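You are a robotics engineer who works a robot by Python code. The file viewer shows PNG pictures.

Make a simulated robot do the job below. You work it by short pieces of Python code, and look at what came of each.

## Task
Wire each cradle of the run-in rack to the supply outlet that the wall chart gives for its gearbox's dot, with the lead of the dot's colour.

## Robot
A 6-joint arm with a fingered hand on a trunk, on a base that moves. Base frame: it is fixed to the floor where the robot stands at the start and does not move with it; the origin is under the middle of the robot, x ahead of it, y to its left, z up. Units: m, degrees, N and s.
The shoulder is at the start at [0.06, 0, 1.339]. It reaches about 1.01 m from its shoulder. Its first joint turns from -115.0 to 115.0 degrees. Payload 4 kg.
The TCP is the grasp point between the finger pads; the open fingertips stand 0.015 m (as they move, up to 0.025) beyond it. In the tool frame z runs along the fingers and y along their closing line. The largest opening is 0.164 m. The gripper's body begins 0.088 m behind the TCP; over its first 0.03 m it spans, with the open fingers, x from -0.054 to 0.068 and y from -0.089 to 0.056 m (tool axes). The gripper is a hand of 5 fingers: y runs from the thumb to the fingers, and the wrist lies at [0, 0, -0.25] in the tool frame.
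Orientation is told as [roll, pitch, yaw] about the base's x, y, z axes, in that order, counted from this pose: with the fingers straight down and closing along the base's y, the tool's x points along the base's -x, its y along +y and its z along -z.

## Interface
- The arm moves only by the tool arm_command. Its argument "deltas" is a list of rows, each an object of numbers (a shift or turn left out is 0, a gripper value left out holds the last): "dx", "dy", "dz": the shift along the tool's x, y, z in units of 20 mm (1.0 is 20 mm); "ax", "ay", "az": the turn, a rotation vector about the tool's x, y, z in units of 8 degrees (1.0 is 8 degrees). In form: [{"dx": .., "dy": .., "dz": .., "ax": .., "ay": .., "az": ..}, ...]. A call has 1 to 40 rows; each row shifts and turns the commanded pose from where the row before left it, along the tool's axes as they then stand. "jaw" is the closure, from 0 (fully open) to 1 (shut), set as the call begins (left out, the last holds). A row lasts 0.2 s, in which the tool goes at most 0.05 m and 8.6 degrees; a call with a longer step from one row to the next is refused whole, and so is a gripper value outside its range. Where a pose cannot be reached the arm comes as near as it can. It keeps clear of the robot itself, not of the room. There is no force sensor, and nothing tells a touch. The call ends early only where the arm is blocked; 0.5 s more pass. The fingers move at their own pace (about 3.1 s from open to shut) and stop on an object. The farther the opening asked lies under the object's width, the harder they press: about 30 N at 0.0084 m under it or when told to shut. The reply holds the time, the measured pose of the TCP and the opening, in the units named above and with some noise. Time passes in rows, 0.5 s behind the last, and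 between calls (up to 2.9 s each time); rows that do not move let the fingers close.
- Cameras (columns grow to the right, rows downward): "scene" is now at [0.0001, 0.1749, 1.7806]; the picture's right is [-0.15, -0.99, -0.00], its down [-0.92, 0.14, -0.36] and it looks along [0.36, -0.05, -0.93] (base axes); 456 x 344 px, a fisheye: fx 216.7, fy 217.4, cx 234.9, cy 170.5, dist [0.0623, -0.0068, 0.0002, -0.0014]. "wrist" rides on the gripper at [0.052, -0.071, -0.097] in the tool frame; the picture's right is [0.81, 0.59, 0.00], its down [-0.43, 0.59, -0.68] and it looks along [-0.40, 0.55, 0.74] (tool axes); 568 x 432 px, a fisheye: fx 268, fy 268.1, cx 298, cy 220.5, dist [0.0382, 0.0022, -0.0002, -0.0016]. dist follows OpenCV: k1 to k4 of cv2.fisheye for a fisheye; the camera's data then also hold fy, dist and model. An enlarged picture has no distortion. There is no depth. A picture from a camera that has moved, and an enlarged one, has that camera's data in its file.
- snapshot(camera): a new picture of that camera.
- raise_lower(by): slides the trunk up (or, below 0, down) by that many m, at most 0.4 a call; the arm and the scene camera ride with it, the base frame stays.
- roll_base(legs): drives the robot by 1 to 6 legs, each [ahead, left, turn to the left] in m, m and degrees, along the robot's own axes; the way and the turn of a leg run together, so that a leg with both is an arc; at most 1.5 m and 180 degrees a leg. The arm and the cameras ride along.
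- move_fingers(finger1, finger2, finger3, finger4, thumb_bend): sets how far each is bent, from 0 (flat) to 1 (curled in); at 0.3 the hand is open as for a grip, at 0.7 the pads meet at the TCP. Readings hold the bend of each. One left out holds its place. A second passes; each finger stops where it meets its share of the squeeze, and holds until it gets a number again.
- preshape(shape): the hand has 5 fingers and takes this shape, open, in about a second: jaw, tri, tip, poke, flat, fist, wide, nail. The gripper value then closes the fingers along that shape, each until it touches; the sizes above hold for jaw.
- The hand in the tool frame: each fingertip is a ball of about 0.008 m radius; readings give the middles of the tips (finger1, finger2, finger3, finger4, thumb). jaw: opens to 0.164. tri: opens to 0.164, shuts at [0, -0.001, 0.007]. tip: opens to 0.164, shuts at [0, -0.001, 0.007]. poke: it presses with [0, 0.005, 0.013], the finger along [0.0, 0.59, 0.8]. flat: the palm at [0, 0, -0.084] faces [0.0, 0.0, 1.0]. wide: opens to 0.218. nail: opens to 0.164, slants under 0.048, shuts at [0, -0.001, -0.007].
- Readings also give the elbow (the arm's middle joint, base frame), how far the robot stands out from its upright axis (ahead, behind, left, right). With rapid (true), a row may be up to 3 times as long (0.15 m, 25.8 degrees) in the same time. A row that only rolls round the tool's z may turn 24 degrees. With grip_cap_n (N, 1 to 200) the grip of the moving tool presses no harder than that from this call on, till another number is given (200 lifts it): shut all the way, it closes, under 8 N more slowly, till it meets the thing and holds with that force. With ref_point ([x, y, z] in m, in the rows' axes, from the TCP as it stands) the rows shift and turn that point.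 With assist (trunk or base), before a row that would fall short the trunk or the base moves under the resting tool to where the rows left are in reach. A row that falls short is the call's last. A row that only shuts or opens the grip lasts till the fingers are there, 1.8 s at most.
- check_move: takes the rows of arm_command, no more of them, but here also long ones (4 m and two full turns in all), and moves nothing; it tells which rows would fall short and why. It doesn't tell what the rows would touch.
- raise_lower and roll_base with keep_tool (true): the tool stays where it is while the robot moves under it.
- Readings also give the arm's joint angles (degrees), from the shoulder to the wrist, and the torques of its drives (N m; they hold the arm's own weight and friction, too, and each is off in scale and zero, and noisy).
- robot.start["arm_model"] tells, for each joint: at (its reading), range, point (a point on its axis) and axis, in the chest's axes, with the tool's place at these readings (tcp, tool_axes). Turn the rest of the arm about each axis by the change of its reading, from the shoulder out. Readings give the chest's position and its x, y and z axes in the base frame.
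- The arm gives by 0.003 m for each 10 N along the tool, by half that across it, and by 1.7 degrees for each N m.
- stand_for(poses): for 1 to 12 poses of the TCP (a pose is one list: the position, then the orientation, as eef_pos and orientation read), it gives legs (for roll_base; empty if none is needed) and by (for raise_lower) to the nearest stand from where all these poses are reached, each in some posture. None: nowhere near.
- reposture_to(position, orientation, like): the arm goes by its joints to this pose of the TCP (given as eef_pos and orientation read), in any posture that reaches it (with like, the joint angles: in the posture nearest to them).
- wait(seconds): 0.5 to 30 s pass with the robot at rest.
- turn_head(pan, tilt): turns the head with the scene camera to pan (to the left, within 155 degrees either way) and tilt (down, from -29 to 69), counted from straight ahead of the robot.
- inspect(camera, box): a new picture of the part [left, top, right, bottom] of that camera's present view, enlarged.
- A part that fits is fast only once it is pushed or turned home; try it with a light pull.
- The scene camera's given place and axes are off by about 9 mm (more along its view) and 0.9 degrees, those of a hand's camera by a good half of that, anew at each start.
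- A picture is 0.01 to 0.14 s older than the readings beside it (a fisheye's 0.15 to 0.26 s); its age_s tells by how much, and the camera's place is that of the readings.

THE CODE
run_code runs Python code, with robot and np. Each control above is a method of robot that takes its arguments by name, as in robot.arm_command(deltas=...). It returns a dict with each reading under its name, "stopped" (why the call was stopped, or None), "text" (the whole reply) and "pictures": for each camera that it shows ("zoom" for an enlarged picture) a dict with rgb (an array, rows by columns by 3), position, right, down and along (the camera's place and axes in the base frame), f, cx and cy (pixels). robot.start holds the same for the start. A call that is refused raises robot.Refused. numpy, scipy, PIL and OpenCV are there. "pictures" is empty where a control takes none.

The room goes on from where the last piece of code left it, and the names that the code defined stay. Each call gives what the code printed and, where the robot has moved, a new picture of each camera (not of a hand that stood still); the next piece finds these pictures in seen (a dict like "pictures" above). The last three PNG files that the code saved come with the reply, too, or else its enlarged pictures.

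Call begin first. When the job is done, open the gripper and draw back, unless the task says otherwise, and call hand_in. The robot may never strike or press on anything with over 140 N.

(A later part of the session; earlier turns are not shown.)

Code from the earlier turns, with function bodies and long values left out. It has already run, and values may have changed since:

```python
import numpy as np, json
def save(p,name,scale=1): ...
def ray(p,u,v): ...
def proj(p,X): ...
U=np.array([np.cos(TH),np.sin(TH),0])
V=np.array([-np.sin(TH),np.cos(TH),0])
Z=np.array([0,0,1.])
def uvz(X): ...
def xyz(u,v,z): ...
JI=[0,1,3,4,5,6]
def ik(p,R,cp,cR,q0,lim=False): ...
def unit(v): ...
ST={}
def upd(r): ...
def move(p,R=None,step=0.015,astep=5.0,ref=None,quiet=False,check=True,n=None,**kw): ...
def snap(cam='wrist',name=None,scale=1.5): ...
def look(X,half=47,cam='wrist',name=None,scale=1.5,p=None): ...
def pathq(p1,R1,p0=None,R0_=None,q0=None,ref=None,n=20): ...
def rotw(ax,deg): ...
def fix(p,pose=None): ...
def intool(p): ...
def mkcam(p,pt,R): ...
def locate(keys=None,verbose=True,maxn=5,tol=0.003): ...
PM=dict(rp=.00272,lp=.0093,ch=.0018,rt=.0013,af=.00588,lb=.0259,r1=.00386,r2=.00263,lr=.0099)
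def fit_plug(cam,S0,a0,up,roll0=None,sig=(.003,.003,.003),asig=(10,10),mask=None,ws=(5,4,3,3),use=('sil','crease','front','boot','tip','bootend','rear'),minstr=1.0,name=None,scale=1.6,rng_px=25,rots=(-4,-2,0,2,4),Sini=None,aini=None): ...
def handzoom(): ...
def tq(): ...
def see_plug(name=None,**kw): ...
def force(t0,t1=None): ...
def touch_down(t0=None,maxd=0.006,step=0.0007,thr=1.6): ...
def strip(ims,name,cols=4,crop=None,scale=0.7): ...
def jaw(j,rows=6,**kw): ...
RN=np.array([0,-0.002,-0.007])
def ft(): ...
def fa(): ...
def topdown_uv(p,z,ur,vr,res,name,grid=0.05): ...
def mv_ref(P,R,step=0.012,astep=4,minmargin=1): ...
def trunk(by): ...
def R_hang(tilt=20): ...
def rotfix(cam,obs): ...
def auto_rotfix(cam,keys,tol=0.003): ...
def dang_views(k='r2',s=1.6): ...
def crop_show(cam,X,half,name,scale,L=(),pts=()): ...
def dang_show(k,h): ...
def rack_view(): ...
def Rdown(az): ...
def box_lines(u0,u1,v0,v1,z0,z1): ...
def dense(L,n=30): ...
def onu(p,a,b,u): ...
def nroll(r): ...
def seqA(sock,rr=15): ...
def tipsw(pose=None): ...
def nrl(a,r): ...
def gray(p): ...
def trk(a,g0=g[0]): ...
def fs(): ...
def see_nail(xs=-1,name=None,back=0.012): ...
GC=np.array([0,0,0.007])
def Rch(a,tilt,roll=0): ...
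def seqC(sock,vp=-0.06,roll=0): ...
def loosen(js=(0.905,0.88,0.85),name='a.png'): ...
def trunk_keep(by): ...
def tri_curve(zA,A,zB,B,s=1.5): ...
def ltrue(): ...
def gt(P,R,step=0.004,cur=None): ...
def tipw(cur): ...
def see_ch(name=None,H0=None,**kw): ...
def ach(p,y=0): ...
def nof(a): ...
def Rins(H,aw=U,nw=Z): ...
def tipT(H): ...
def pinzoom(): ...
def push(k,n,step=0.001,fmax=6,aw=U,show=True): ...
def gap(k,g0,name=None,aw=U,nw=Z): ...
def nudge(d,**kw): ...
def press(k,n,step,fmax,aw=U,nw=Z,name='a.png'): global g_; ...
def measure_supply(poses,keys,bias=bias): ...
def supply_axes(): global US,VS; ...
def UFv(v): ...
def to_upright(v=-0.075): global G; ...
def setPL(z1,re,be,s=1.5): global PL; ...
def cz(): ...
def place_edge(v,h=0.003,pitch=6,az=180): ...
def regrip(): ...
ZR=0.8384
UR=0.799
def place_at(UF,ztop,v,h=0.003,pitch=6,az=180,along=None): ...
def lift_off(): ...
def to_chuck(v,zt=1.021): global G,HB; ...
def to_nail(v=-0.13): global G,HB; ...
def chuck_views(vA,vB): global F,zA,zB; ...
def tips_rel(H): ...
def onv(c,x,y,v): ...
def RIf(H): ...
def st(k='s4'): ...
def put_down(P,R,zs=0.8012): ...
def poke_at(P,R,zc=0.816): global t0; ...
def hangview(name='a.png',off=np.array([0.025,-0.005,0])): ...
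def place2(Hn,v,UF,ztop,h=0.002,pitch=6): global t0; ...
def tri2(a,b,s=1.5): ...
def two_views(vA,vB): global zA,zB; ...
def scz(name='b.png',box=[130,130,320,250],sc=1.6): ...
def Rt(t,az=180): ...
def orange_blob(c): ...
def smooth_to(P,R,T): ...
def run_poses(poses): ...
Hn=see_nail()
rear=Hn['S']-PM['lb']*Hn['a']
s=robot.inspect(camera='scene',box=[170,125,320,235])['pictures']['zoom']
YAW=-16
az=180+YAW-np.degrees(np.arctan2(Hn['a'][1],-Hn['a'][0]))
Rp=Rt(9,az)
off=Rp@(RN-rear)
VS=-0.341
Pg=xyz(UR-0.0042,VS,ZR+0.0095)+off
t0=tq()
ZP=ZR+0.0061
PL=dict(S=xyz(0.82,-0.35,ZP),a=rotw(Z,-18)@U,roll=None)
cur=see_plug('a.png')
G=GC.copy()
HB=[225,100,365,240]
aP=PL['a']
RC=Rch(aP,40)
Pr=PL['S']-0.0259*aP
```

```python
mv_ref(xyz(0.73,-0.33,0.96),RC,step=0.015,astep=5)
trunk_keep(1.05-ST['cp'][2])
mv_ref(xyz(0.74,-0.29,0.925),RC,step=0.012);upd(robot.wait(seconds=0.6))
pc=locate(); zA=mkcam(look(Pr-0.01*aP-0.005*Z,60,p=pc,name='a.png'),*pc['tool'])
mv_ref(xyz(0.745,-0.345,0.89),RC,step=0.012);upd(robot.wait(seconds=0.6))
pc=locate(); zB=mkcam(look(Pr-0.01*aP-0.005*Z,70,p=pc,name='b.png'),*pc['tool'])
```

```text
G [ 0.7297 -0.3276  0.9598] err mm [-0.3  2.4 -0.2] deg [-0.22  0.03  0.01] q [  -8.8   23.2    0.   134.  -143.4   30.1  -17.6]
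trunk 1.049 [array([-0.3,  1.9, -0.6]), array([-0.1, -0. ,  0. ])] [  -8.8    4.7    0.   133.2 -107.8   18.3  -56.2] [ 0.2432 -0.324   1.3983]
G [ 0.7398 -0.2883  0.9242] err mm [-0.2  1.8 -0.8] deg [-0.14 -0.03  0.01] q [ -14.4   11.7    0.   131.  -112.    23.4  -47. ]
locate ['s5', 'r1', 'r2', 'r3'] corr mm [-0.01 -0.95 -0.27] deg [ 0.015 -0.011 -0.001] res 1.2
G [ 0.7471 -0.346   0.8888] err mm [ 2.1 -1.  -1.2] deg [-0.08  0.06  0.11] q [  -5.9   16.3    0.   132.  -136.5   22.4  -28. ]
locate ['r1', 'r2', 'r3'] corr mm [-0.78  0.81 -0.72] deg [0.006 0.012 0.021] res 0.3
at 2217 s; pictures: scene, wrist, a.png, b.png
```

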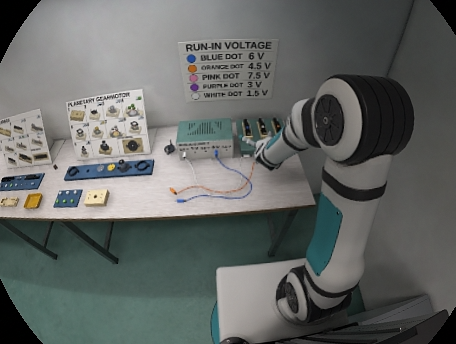

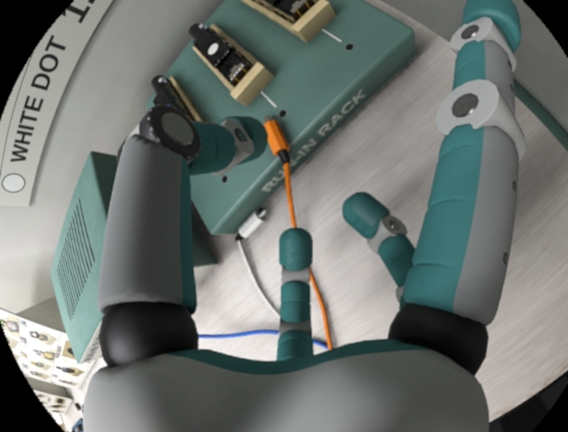

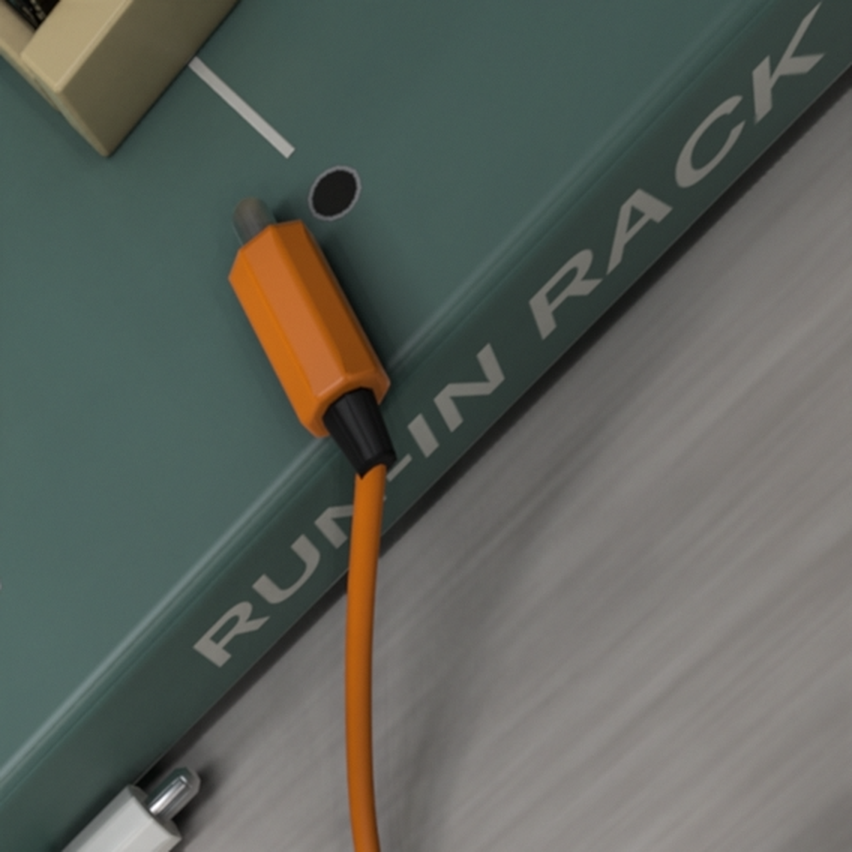

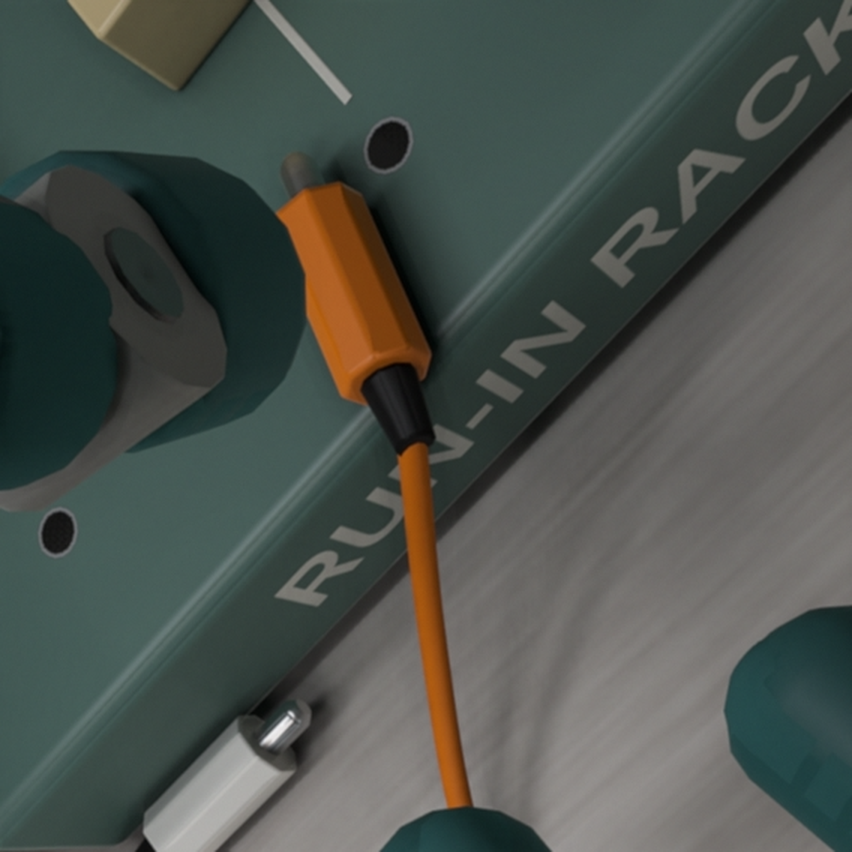

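```python
Tp=tri2((251,212),(297,165));Be=tri2((376,463),(416,442))
print('face letters');tri2((219,667),(317,607));tri2((193,648),(275,597));tri2((541,338),(623,288));tri2((490,344),(554,301))
aP=unit(Tp-Be);print(uvz(aP),np.linalg.norm(Tp-Be))
cord=tri_curve(zA,[(371,480),(368,520),(364,580),(359,650),(358,720),(362,790),(367,845)],zB,[(413,450),(418,510),(426,590),(435,670),(446,745),(459,803)])
Fs=[]
for z_ in (zA,zB):
    F=fit_plug(z_,Be+0.0358*aP,aP,Z,None,sig=(.001,.0005,.001),asig=(3,3),rng_px=20);print(uvz(F['S']),uvz(F['a']),'rear',uvz(F['S']-0.0259*F['a']),F['score'],F['n']);Fs.append(F)
```

```text
[ 827.9 -351.6  845.1] 0.13
[ 787.  -340.4  843.8] 0.15
face letters
[ 796.1 -304.5  814.9] 0.06
[ 796.1 -304.5  826.2] 0.01
[ 796.8 -370.6  814.3] 0.22
[ 796.2 -363.4  826.3] 0.02
[ 0.9642 -0.2633  0.031 ] 0.042438339239480344
(371, 480) [413. 455.] [ 786.7 -338.6  842.1] 0.01
(368, 520) [417. 493.] [ 784.3 -335.   838.9] 0.01
(364, 580) [422. 548.] [ 780.7 -329.3  833.6] 0.03
(359, 650) [429. 613.] [ 776.2 -322.3  826.9] 0.01
(358, 720) [436. 680.] [ 770.5 -315.3  821.3] 0.01
(362, 790) [447. 748.] [ 763.5 -308.6  816.7] 0.02
(367, 845) [458. 800.] [ 758.  -303.3  811.8] 0.02
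[ 0.8207 -0.3493  0.8447] [ 0.9682 -0.2502 -0.0065] rear [ 0.7956 -0.3428  0.8449] 39.2 57
[ 0.8205 -0.3495  0.8448] [ 0.9673 -0.2537 -0.0081] rear [ 0.7955 -0.343   0.845 ] 30.5 48
at 2217 s; pictures: none, as the robot has not moved
```

```python
UR=0.7962
PL=dict(S=(Fs[0]['S']+Fs[1]['S'])/2,a=unit([Fs[0]['a'][0],Fs[0]['a'][1],0]),roll=None);ZP=0.8447
def rack_to_nail():
    global G,HB
    G=GC.copy();mv_ref(xyz(0.73,-0.33,0.96),Rch(rotw(Z,-15)@U,40),step=0.015)
    trunk_keep(1.17-ST['cp'][2]);mv_ref(xyz(0.73,-0.33,0.96),Rdown(165),step=0.015,astep=5)
    upd(robot.preshape(shape='nail'));jaw(0.85,14,grip_cap_n=200);G=RN.copy();HB=[240,140,360,260]
def yaw_of(a): return np.degrees(np.arctan2(a@V,a@U))
def rack_pick(back=0.012,pitch=5,dyaw=0,lift=0.02):
    R=Rt(pitch,180+yaw_of(PL['a'])+dyaw);P=PL['S']-back*PL['a']
    for nm,f_ in (('closed',(-92,-30,4)),('open',(-112,-37,-10))): print(nm,uvz(P+0.002*Z+R@(np.array(f_)/1000-RN)))
    mv_ref(P+0.06*Z,R,step=0.012);cur=gt(P+0.018*Z,R,step=0.008);cur=gt(P+0.005*Z,R,step=0.004,cur=cur)
    t0=tq();touch_down(t0,maxd=0.007,step=0.001,thr=1.8);ims=[handzoom()]
    jaw(1.0,5,grip_cap_n=5);upd(robot.wait(seconds=0.5));print(ST['r']['opening'],ft(),force(t0).round(1));ims.append(handzoom())
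    move(ST['cp_']+0.016*Z,step=0.008,quiet=True);jaw(1.0,3,grip_cap_n=10);ims.append(handzoom());print(ST['r']['opening'],ft());strip(ims,'a.png')
rack_to_nail()
rack_pick(pitch=6,dyaw=1)
```

```text
G [ 0.7319 -0.3296  0.9588] err mm [ 1.9  0.4 -1.2] deg [-0.14 -0.03  0.6 ] q [  -8.6    4.9    0.   133.  -107.8   18.2  -56.3]
trunk 1.171 [array([ 0.2, -0.4, -1.8]), array([-0.1, -0.1,  0.4])] [  -8.6   23.     0.   133.8 -143.2   29.8  -17.9] [ 0.3454 -0.3096  1.481 ]
G [ 0.732  -0.3286  0.9607] err mm [2.  1.4 0.7] deg [0.11 0.16 0.  ] q [ -0.7  32.2   0.   97.6   0.2  50.4 -74.7]
closed [ 0.8926 -0.3952  0.8454]
open [ 0.9089 -0.4063  0.8614]
G [ 0.8102 -0.3461  0.9055] err mm [1.1 0.2 0.7] deg [-0.17  0.47 -0.35] q [  0.   46.1   0.   85.3  -2.2  43.  -75.1]
ring [ 810.9 -346.5  863.2] want [ 809.  -346.4  862.7]
ring [ 809.1 -346.4  849.2] want [ 809.  -346.4  849.7]
1.0 cmd z 0.8470 [ 0.8099 -0.3475  0.8489] [-0.5  0.2  0.6] [ 0.17 -0.02 -0.11]
2.0 cmd z 0.8460 [ 0.8099 -0.3475  0.8489] [ 0.1 -0.  -0.4] [-0.32  0.    0.02]
3.0 cmd z 0.8450 [ 0.8098 -0.3471  0.8475] [-0.4  0.1  0.4] [ 0.07  0.   -0.09]
4.0 cmd z 0.8440 [ 0.8093 -0.3463  0.8467] [-0.1 -0.7  1.2] [1.14 0.11 0.02]
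5.0 cmd z 0.8430 [ 0.8097 -0.3462  0.8461] [-0.3  0.3  3.7] [2.74 0.   0.05]
0.0125 [[5.6, 6.8, -8.3], [-6.0, 8.3, -6.8], [0.4, -17.3, -7.8]] [0.4 0.4 2.7]
0.0121 [[5.6, 7.1, -9.2], [-6.0, 7.2, -8.5], [-0.1, -17.3, -7.8]]
at 2244 s; pictures: scene, wrist, a.png
```

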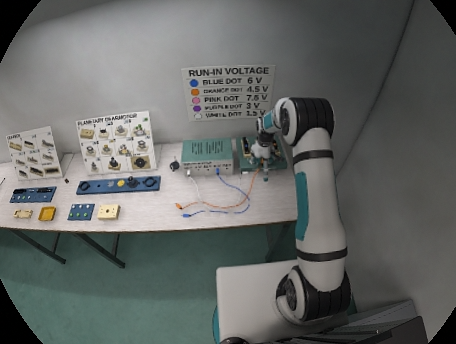

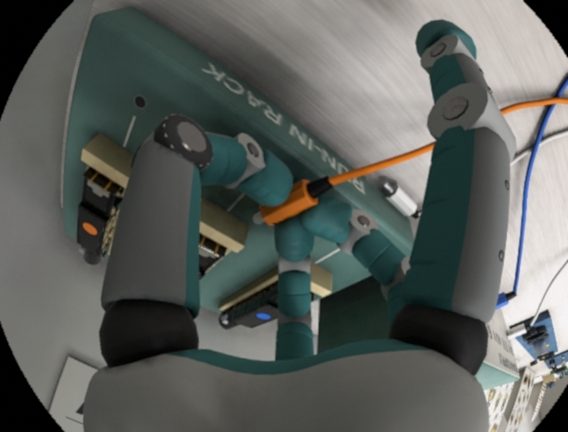

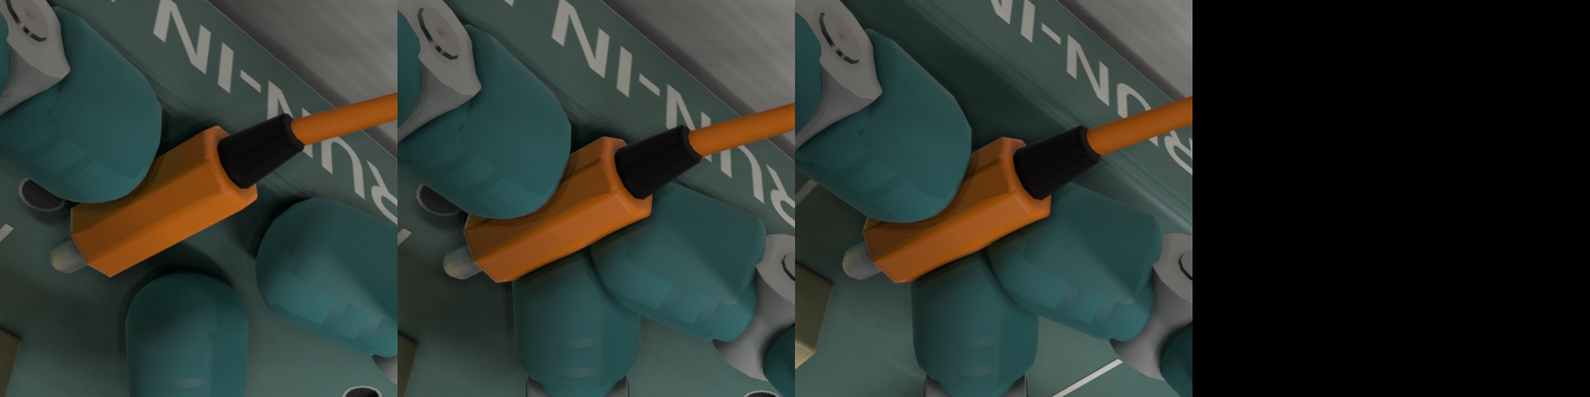

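```python
def colmask(c,col):
    im=np.asarray(c['rgb']).astype(float);r,g,b=im[...,0],im[...,1],im[...,2]
    if col=='o': return (r>1.6*b)&(r>1.3*g)&(r>50)
    if col=='b': return (b>1.5*r)&(b>1.25*g)&(b>45)
def cord_dir(col='o',name='c.png'):
    H_=see_nail2();pc=fix(snap());pt,R=pc['tool'];B=pt+R@(H_['S']-0.0358*H_['a']);aw=R@H_['a']
    zw=mkcam(look(B-0.012*aw-0.005*Z,50,p=pc),pt,R)
    ps=snap('scene');zs=look(B+0.02*U,14,cam='scene',p=ps)
    ns=[]
    import scipy.ndimage as ni
    for c,(r0,r1) in ((zw,(0.002,0.02)),):
        m=colmask(c,col);b=np.array(proj(c,B));s=np.array(proj(c,B+0.02*aw));yy,xx=np.nonzero(m);P=np.stack([xx,yy],1)-b
        sc=c['f']/np.linalg.norm(B-c['position']);rr=np.linalg.norm(P,axis=1)/sc;ax=unit(s-b)
        k=(rr>0.004)&(rr<0.012)&((P@ax)/sc<0.003)&~((P@ax)/sc>0.0005)|((rr>0.004)&(rr<0.012)&(np.abs(P@np.array([-ax[1],ax[0]]))/sc>0.006)&((P@ax)/sc<0.006))
        cm=P[k].mean(0)+b;ns.append(np.cross(ray(c,*b)[1],ray(c,*cm)[1]))
    save(zs,name,1);return B,ns[0],zs
def see_nail2(name=None):
    global Hn
    z2=intool(handzoom());Hn=fit_plug(z2,Hn['S'],Hn['a'],np.array([0,0,-1.]),None,name=name,sig=(.003,.002,.002),asig=(6,6),rng_px=45,rots=(-9,-6,-3,0,3,6,9))
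    print('in nail',(Hn['S']*1000).round(1),Hn['a'].round(3),Hn['score'],Hn['n']);return Hn
Hn=dict(S=np.array([-0.014,-0.005,-0.007]),a=np.array([-1.,0,0]));see_nail2('c.png')
move(ST['cp_']+0.03*Z-0.005*U,step=0.008,quiet=True)
mv_ref(xyz(0.73,-0.38,0.885),Rt(9,175),step=0.01)
mv_ref(xyz(0.725,-0.46,0.88),Rt(9,175),step=0.008)
upd(robot.wait(seconds=0.5))
mv_ref(xyz(0.75,-0.37,0.895),Rt(9,175),step=0.008)
mv_ref(xyz(0.775,-0.362,0.89),Rt(9,175),step=0.008);upd(robot.wait(seconds=0.5))
s=robot.inspect(camera='scene',box=[170,125,320,235])['pictures']['zoom'];topdown_uv(s,0.804,(0.52,0.95),(-0.5,0.1),0.0005,'b.png')
```

```text
in nail [-13.2  -5.3  -5.4] [-0.998 -0.015  0.059] 32.3 70
G [ 0.731  -0.3793  0.8856] err mm [1.  0.8 0.6] deg [ 0.44  0.02 -0.24] q [  4.3  37.4   0.  105.5   0.4  28.2 -89.9]
G [ 0.7231 -0.4602  0.8809] err mm [-2.  -0.2  0.9] deg [ 0.44  0.24 -0.15] q [  13.2   38.7    0.   104.2    3.3   28.4 -101.1]
G [ 0.7499 -0.3698  0.8964] err mm [-0.1  0.3  1.4] deg [ 0.22  0.23 -0.38] q [  3.1  38.3   0.  101.9  -0.2  31.  -88.1]
G [ 0.7747 -0.3613  0.8911] err mm [-0.4  0.8  1.1] deg [ 0.35  0.28 -0.37] q [  2.1  41.8   0.   96.2  -0.3  33.2 -87. ]
at 2254 s; pictures: scene, wrist, c.png, b.png
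```

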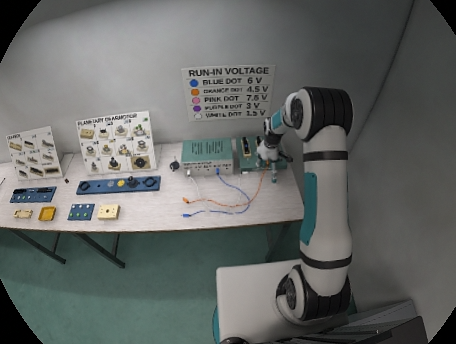

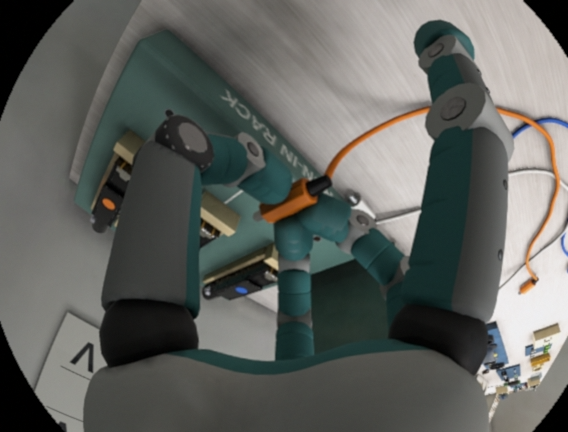

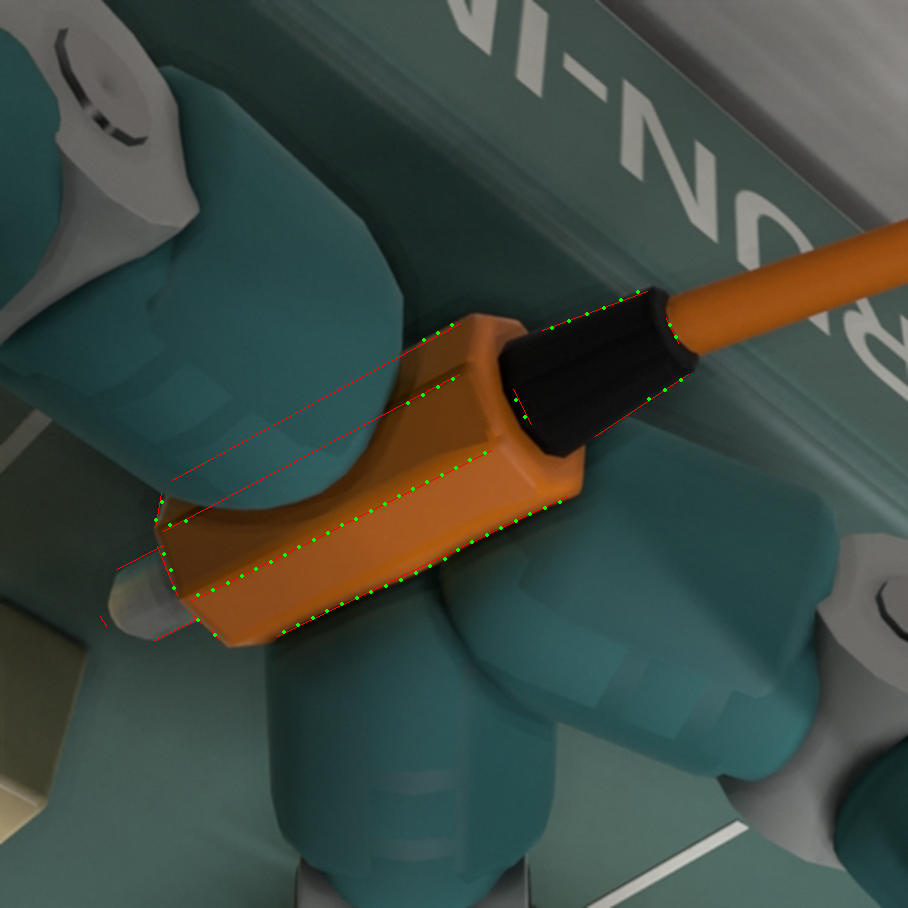

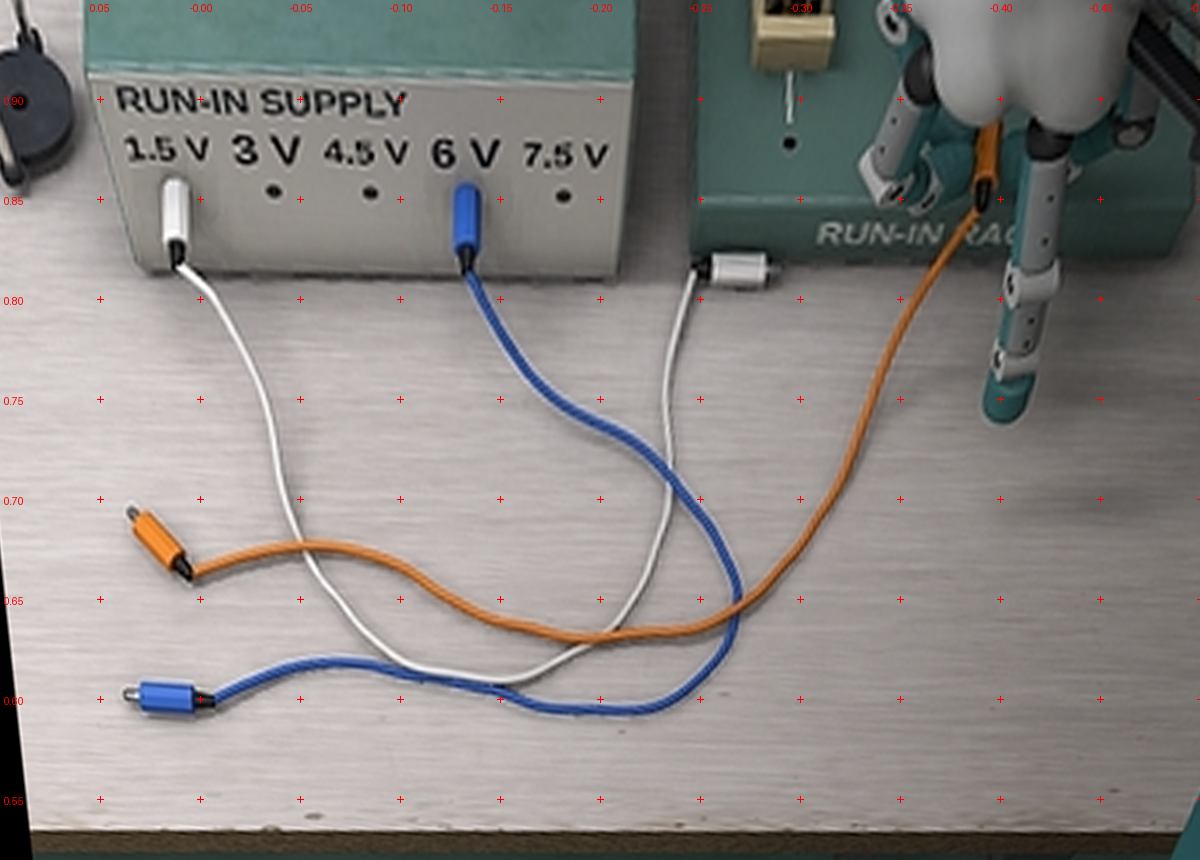

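```python
mv_ref(xyz(0.74,-0.42,0.885),Rt(9,175),step=0.01)
mv_ref(xyz(0.73,-0.53,0.875),Rt(9,175),step=0.008)
upd(robot.wait(seconds=0.5));s1=robot.inspect(camera='scene',box=[170,125,330,235])['pictures']['zoom']
mv_ref(xyz(0.75,-0.42,0.895),Rt(9,180),step=0.008)
mv_ref(xyz(0.77,-0.365,0.895),Rt(9,180),step=0.008)
mv_ref(xyz(0.808,-0.365,0.895),Rt(9,180),step=0.008)
cur=gt(xyz(0.808,-0.365,0.868),Rt(9,180),step=0.006)
s=robot.inspect(camera='scene',box=[170,125,320,235])['pictures']['zoom'];topdown_uv(s,0.804,(0.52,0.95),(-0.5,0.1),0.0005,'b.png')
topdown_uv(s1,0.804,(0.52,0.95),(-0.6,0.0),0.0007,'a.png')
print([(uvz(cur[0]+cur[1]@np.array(f))*1000).round(1) for f in ST['r']['fingertips']])
```

```text
G [ 0.7395 -0.4202  0.8873] err mm [-0.5 -0.2  2.3] deg [ 0.48  0.11 -0.24] q [  8.5  39.    0.  102.6   1.7  29.6 -95.1]
G [ 0.7301 -0.5312  0.8764] err mm [ 0.  -1.1  1.4] deg [ 0.48  0.11 -0.24] q [  20.1   42.2    0.    98.5    5.    31.  -109.3]
G [ 0.7504 -0.4211  0.8971] err mm [ 0.3 -1.1  2.1] deg [ 0.1   0.28 -0.1 ] q [   8.7   39.     0.   100.6    2.8   31.7 -101.3]
G [ 0.7709 -0.3653  0.8951] err mm [ 0.9 -0.3  0.1] deg [0.19 0.25 0.02] q [  2.8  40.7   0.   97.4   1.   33.1 -94. ]
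G [ 0.8091 -0.3649  0.8967] err mm [1.1 0.1 1.7] deg [ 0.29  0.22 -0.07] q [  2.6  45.5   0.   88.5   0.9  37.3 -93.6]
ring [ 809.3 -365.2  868.6] want [ 808. -365.  868.]
[array([ 723.6, -391.8,  843.3]), array([ 803.2, -357.3,  868.7]), array([ 815.5, -356.1,  869.8]), array([ 902.7, -394.5,  872.4]), array([ 809.3, -379.9,  869.2])]
at 2269 s; pictures: scene, wrist, b.png, a.png
```

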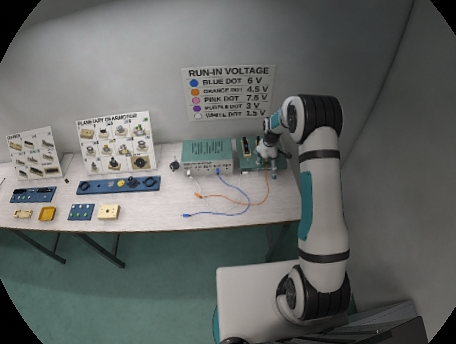

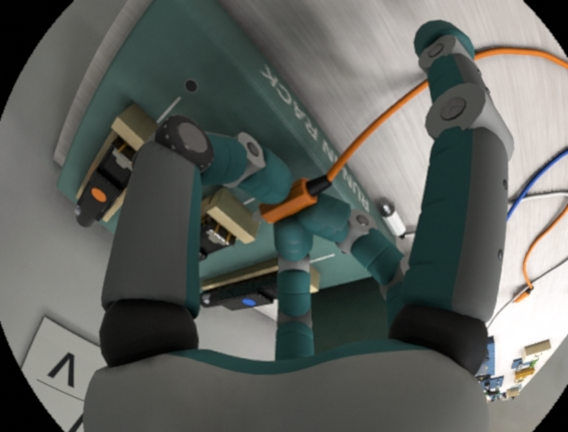

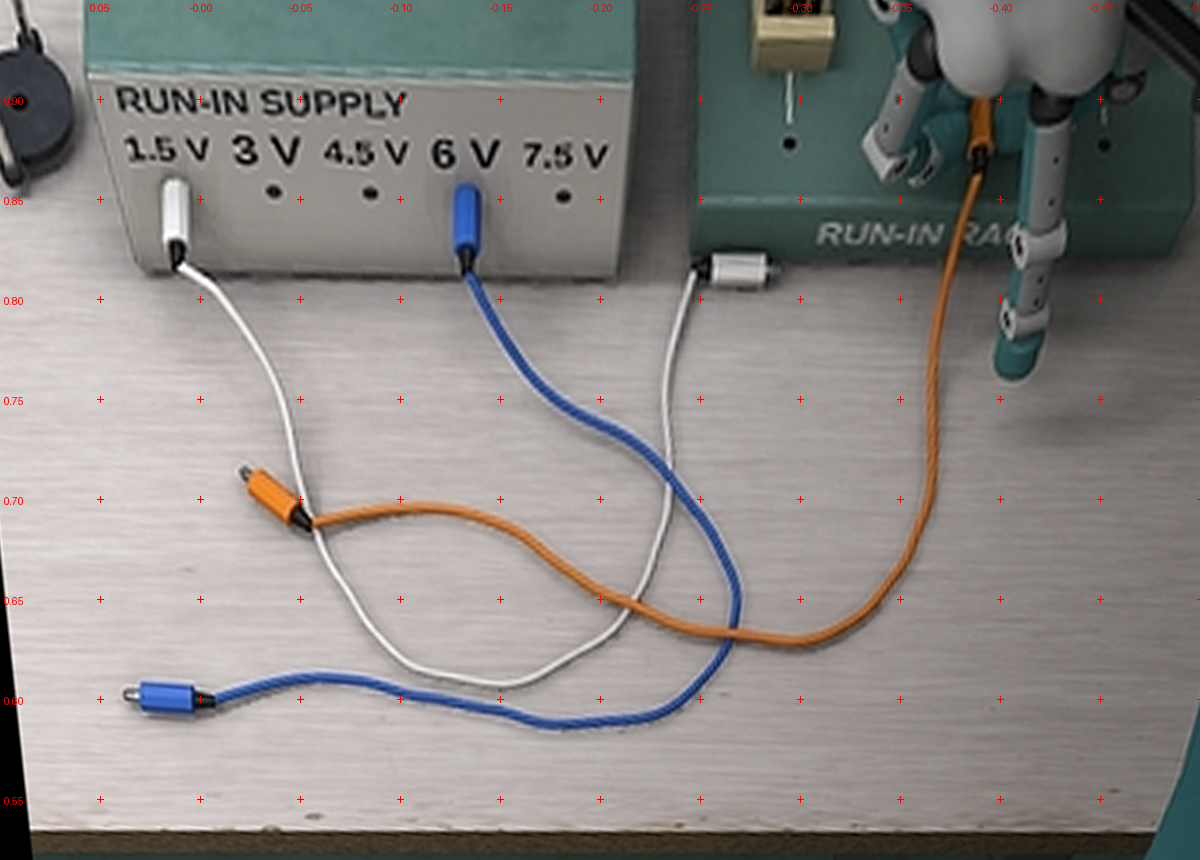

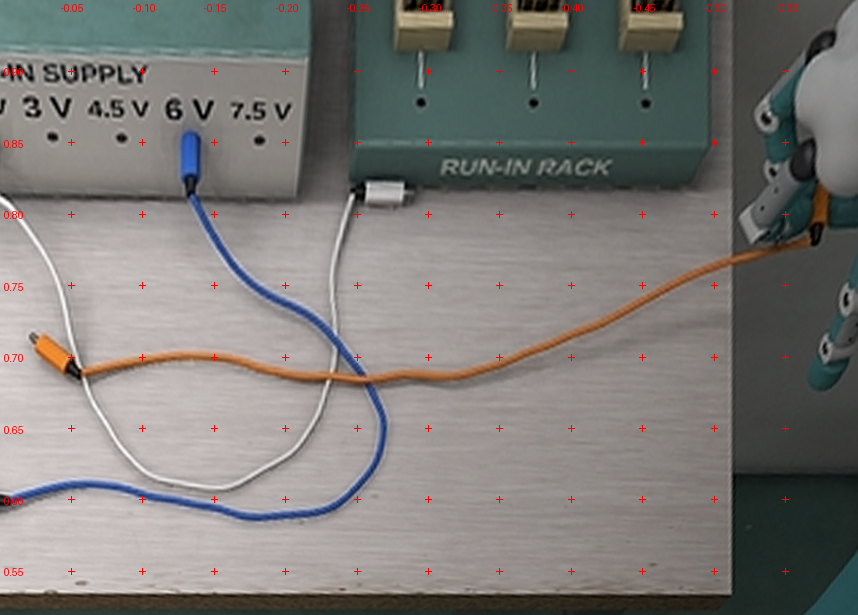

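```python
def place_rack(YAW,VS,h=0.003,pitch=7,js=(0.91,0.897,0.885,0.87),dz=0.0085):
    global t0,Rp,Pg
    see_nail2()
    az=180+YAW-np.degrees(np.arctan2(Hn['a'][1],-Hn['a'][0]));Rp=Rt(pitch,az)
    rear=Hn['S']-PM['lb']*Hn['a'];off=Rp@(RN-rear);off[2]=0
    Pg=xyz(UR-h,VS,ZR+dz)+off
    for nm,f_ in (('closed',(-92,-30,4)),('open',(-112,-37,-10))): print(nm,uvz(Pg+Rp@(np.array(f_)/1000-RN)))
    cur=gt(Pg+0.012*Z,Rp,step=0.004);t0=tq()
    cur=gt(Pg+0.004*Z,Rp,step=0.003,cur=cur);print(force(t0).round(1))
    cur=gt(Pg,Rp,step=0.002,cur=cur);print(force(t0).round(1))
    if js: loosen(js=js)
place_rack(-3,-0.366,h=0.0035,js=(0.905,0.885,0.87,0.855))
```

```text
in nail [-12.6  -6.   -4.5] [-0.995  0.004  0.101] 38.2 70
closed [ 0.8969 -0.3958  0.8472]
open [ 0.9146 -0.4039  0.8635]
ring [ 806.  -362.8  859.6] want [ 806.  -362.6  858.9]
ring [ 806.5 -362.   851. ] want [ 806.  -362.6  850.9]
[-0.1  0.  -0.1]
ring [ 806.1 -362.1  847. ] want [ 806.  -362.6  846.9]
[ 0.2  0.1 -0.1]
0.0231
at 2283 s; pictures: scene, wrist, a.png
```

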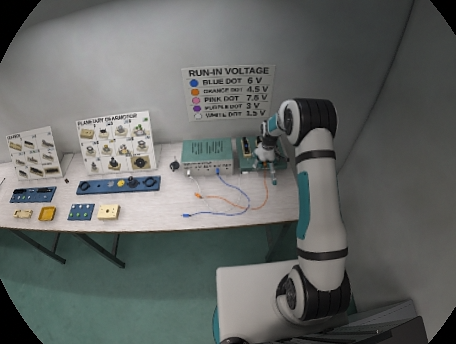

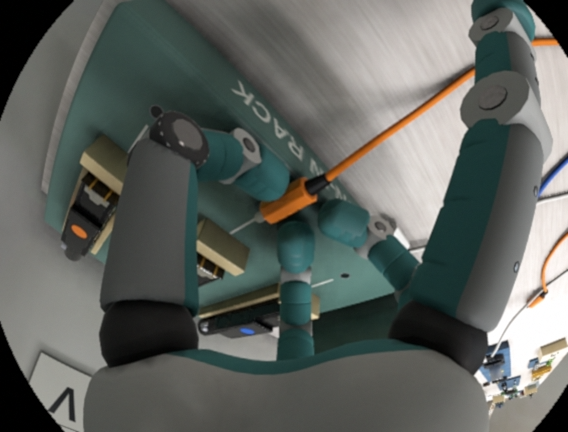

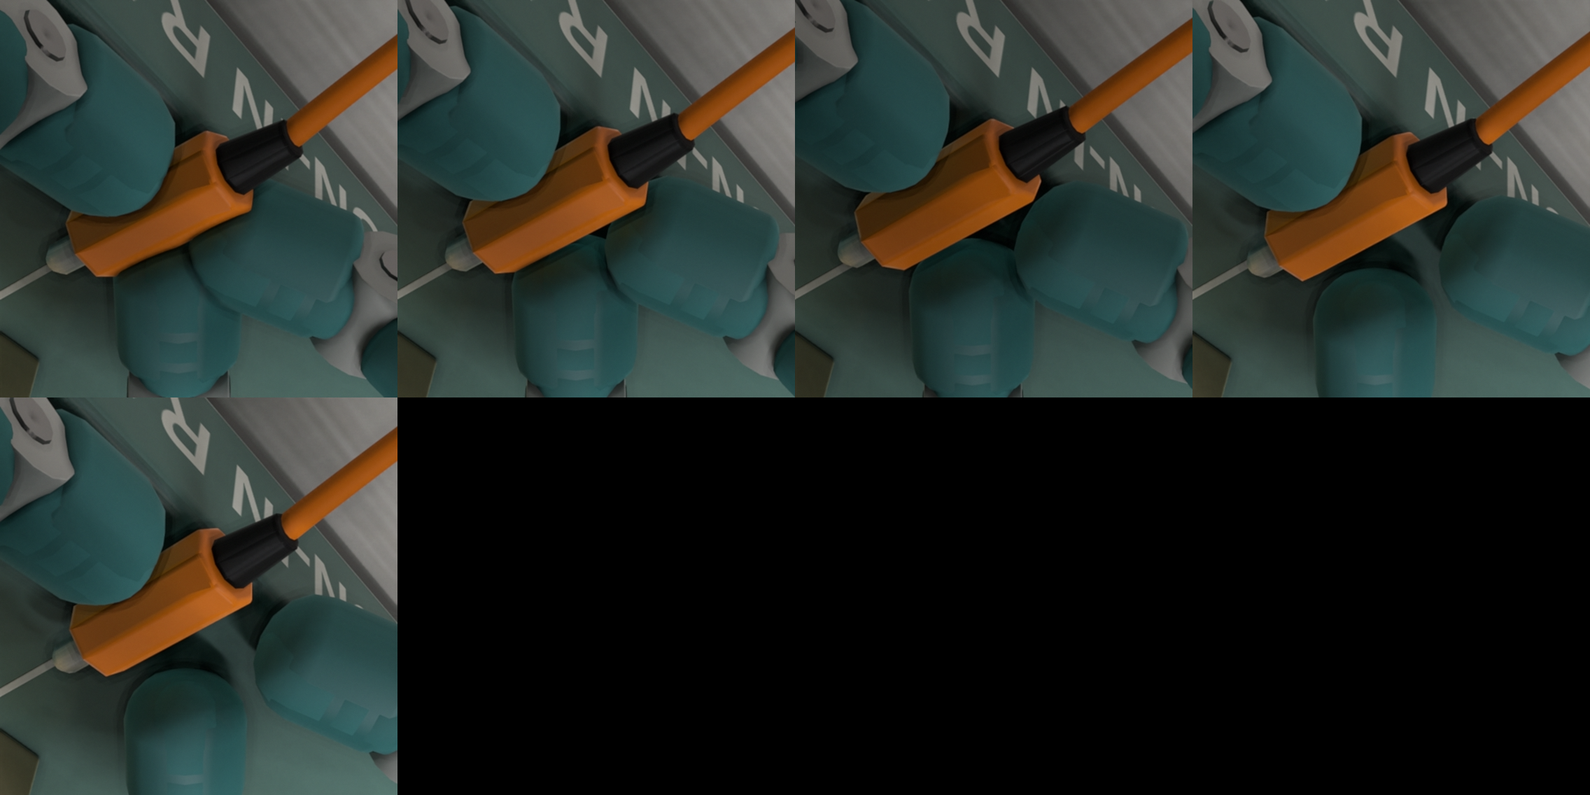

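```python
ims=[]
for j in (0.835,0.81,0.78):
    jaw(j,4);upd(robot.wait(seconds=1));ims.append(handzoom())
strip(ims,'a.png');print(fa())
```

```text
[[111, -36, -9], [15, 21, -6], [-16, 21, -7], [-105, -34, -4], [0, -26, -8]]
at 2290 s; pictures: scene, wrist, a.png
```

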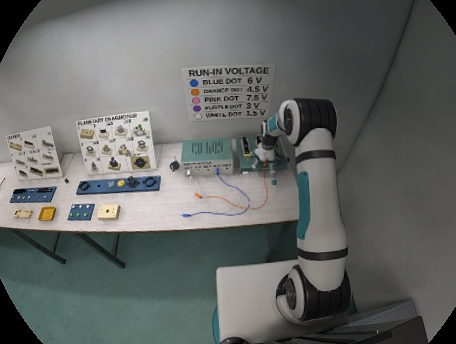

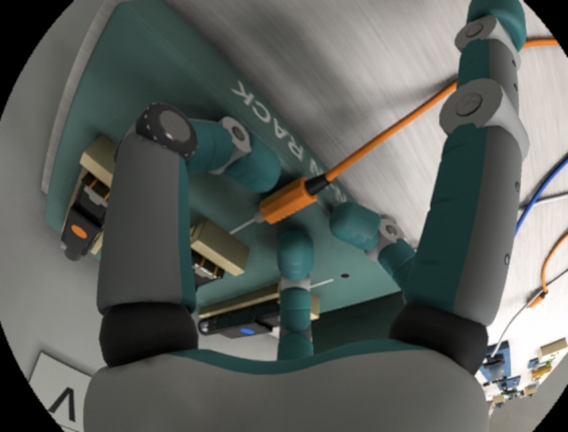

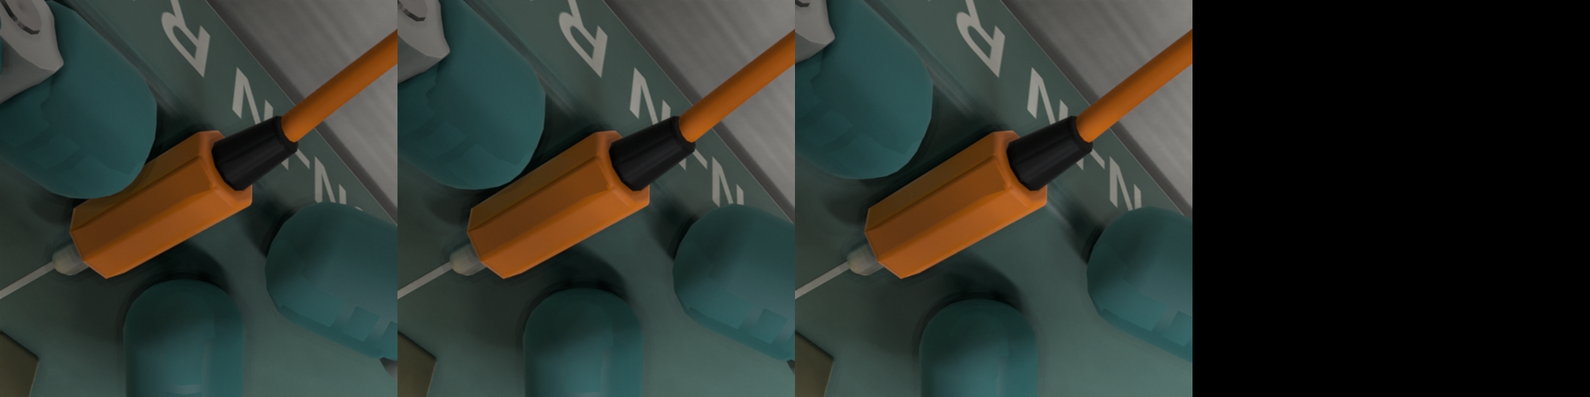

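```python
lift_off()
ZP=ZR+0.0063;PL=dict(S=xyz(0.819,-0.367,ZP),a=rotw(Z,-2)@U,roll=None)
cur=see_plug();print('rear',uvz(PL['S']-0.0259*PL['a']))
def rack_to_chuck(zt=1.0):
    global G,HB,zA,zB,aP,Pr,RC
    move(ST['cp_']+0.06*Z,step=0.012,quiet=True)
    mv_ref(xyz(0.73,-0.33,0.96),Rdown(165),step=0.015)
    upd(robot.preshape(shape='tri'));jaw(0.66,10,grip_cap_n=200);G=GC.copy();HB=[225,100,365,240]
    aP=PL['a'];RC=Rch(aP,40);Pr=PL['S']-0.0259*aP
    R15=Rch(rotw(Z,-15)@U,40)
    mv_ref(xyz(0.73,-0.33,0.96),R15,step=0.015,astep=5)
    trunk_keep(zt-ST['cp'][2])
    mv_ref(xyz(0.74,uvz(Pr)[1]+0.055,0.925),R15,step=0.012);upd(robot.wait(seconds=0.6))
    pc=locate(); zA=mkcam(look(Pr-0.01*aP-0.005*Z,60,p=pc,name='a.png'),*pc['tool'])
    mv_ref(xyz(0.745,uvz(Pr)[1]-0.002,0.89),Rch(rotw(Z,-10)@U,40),step=0.012);upd(robot.wait(seconds=0.6))
    pc=locate(); zB=mkcam(look(Pr-0.01*aP-0.005*Z,70,p=pc,name='b.png'),*pc['tool'])
    for zt in (0.88,0.92,0.96,1.0,1.1):
        cp=ST['cp'].copy();cp[2]=zt
        print(zt,[ik(P-RC@G,RC,cp,ST['cR'],ST['q'])[0][JI].round(0).tolist() for P in (Pr-0.05*aP+0.04*Z,Pr)])
rack_to_chuck()
```

```text
plug [ 0.8214 -0.3649  0.8447] [ 0.9999  0.0143 -0.0074] score 49.2 86 [ 1.73  0.91 -1.7 ] [-0.4 -2.8]
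rear [ 0.7955 -0.3653  0.8447]
G [ 0.7313 -0.3281  0.9626] err mm [1.2 1.8 2.6] deg [-0.08  0.42  0.1 ] q [ -1.   33.6   0.   97.4  -0.1  49.3 -74.3]
G [ 0.732  -0.3287  0.9625] err mm [2.  1.3 2.5] deg [0.17 0.25 0.2 ] q [  -8.7   22.4    0.   133.5 -141.5   28.9  -19.4]
trunk 1.001 [array([1.8, 1.3, 3.4]), array([-0.1,  0.3,  0.2])] [ -8.7  -0.9   0.  130.2 -79.7  17.8 -85.4] [ 0.2048 -0.3325  1.3573]
G [ 0.7417 -0.3106  0.9222] err mm [ 1.7 -0.3 -2.8] deg [-0.2  -0.11 -0.4 ] q [-11.7   5.5   0.  130.1 -97.   20.4 -64.7]
locate ['s5', 'r1', 'r3'] corr mm [-0.27  0.59  0.06] deg [-0.022 -0.015  0.078] res 1.3
G [ 0.7471 -0.3675  0.8897] err mm [ 2.1 -0.2 -0.3] deg [ 0.1   0.17 -0.4 ] q [  -0.4    8.8    0.   132.  -142.1   12.9  -30.5]
locate ['r1', 'r3'] corr mm [-0.61 -0.51 -0.3 ] deg [ 0.01   0.005 -0.021] res 0.3
0.88 [[5.0, -4.0, 126.0, -146.0, -9.0, -37.0], [5.0, 7.0, 120.0, -120.0, -5.0, -63.0]]
0.92 [[5.0, -0.0, 129.0, -105.0, -5.0, -79.0], [5.0, 11.0, 122.0, -235.0, 5.0, 51.0]]
0.96 [[5.0, 4.0, 131.0, -225.0, 7.0, 41.0], [5.0, 16.0, 123.0, -207.0, 10.0, 23.0]]
1.0 [[5.0, 9.0, 132.0, -204.0, 12.0, 19.0], [5.0, 21.0, 124.0, -197.0, 15.0, 13.0]]
1.1 [[5.0, 24.0, 132.0, -191.0, 27.0, 6.0], [4.0, 35.0, 122.0, -190.0, 27.0, 5.0]]
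at 2313 s; pictures: scene, wrist, a.png, b.png
```

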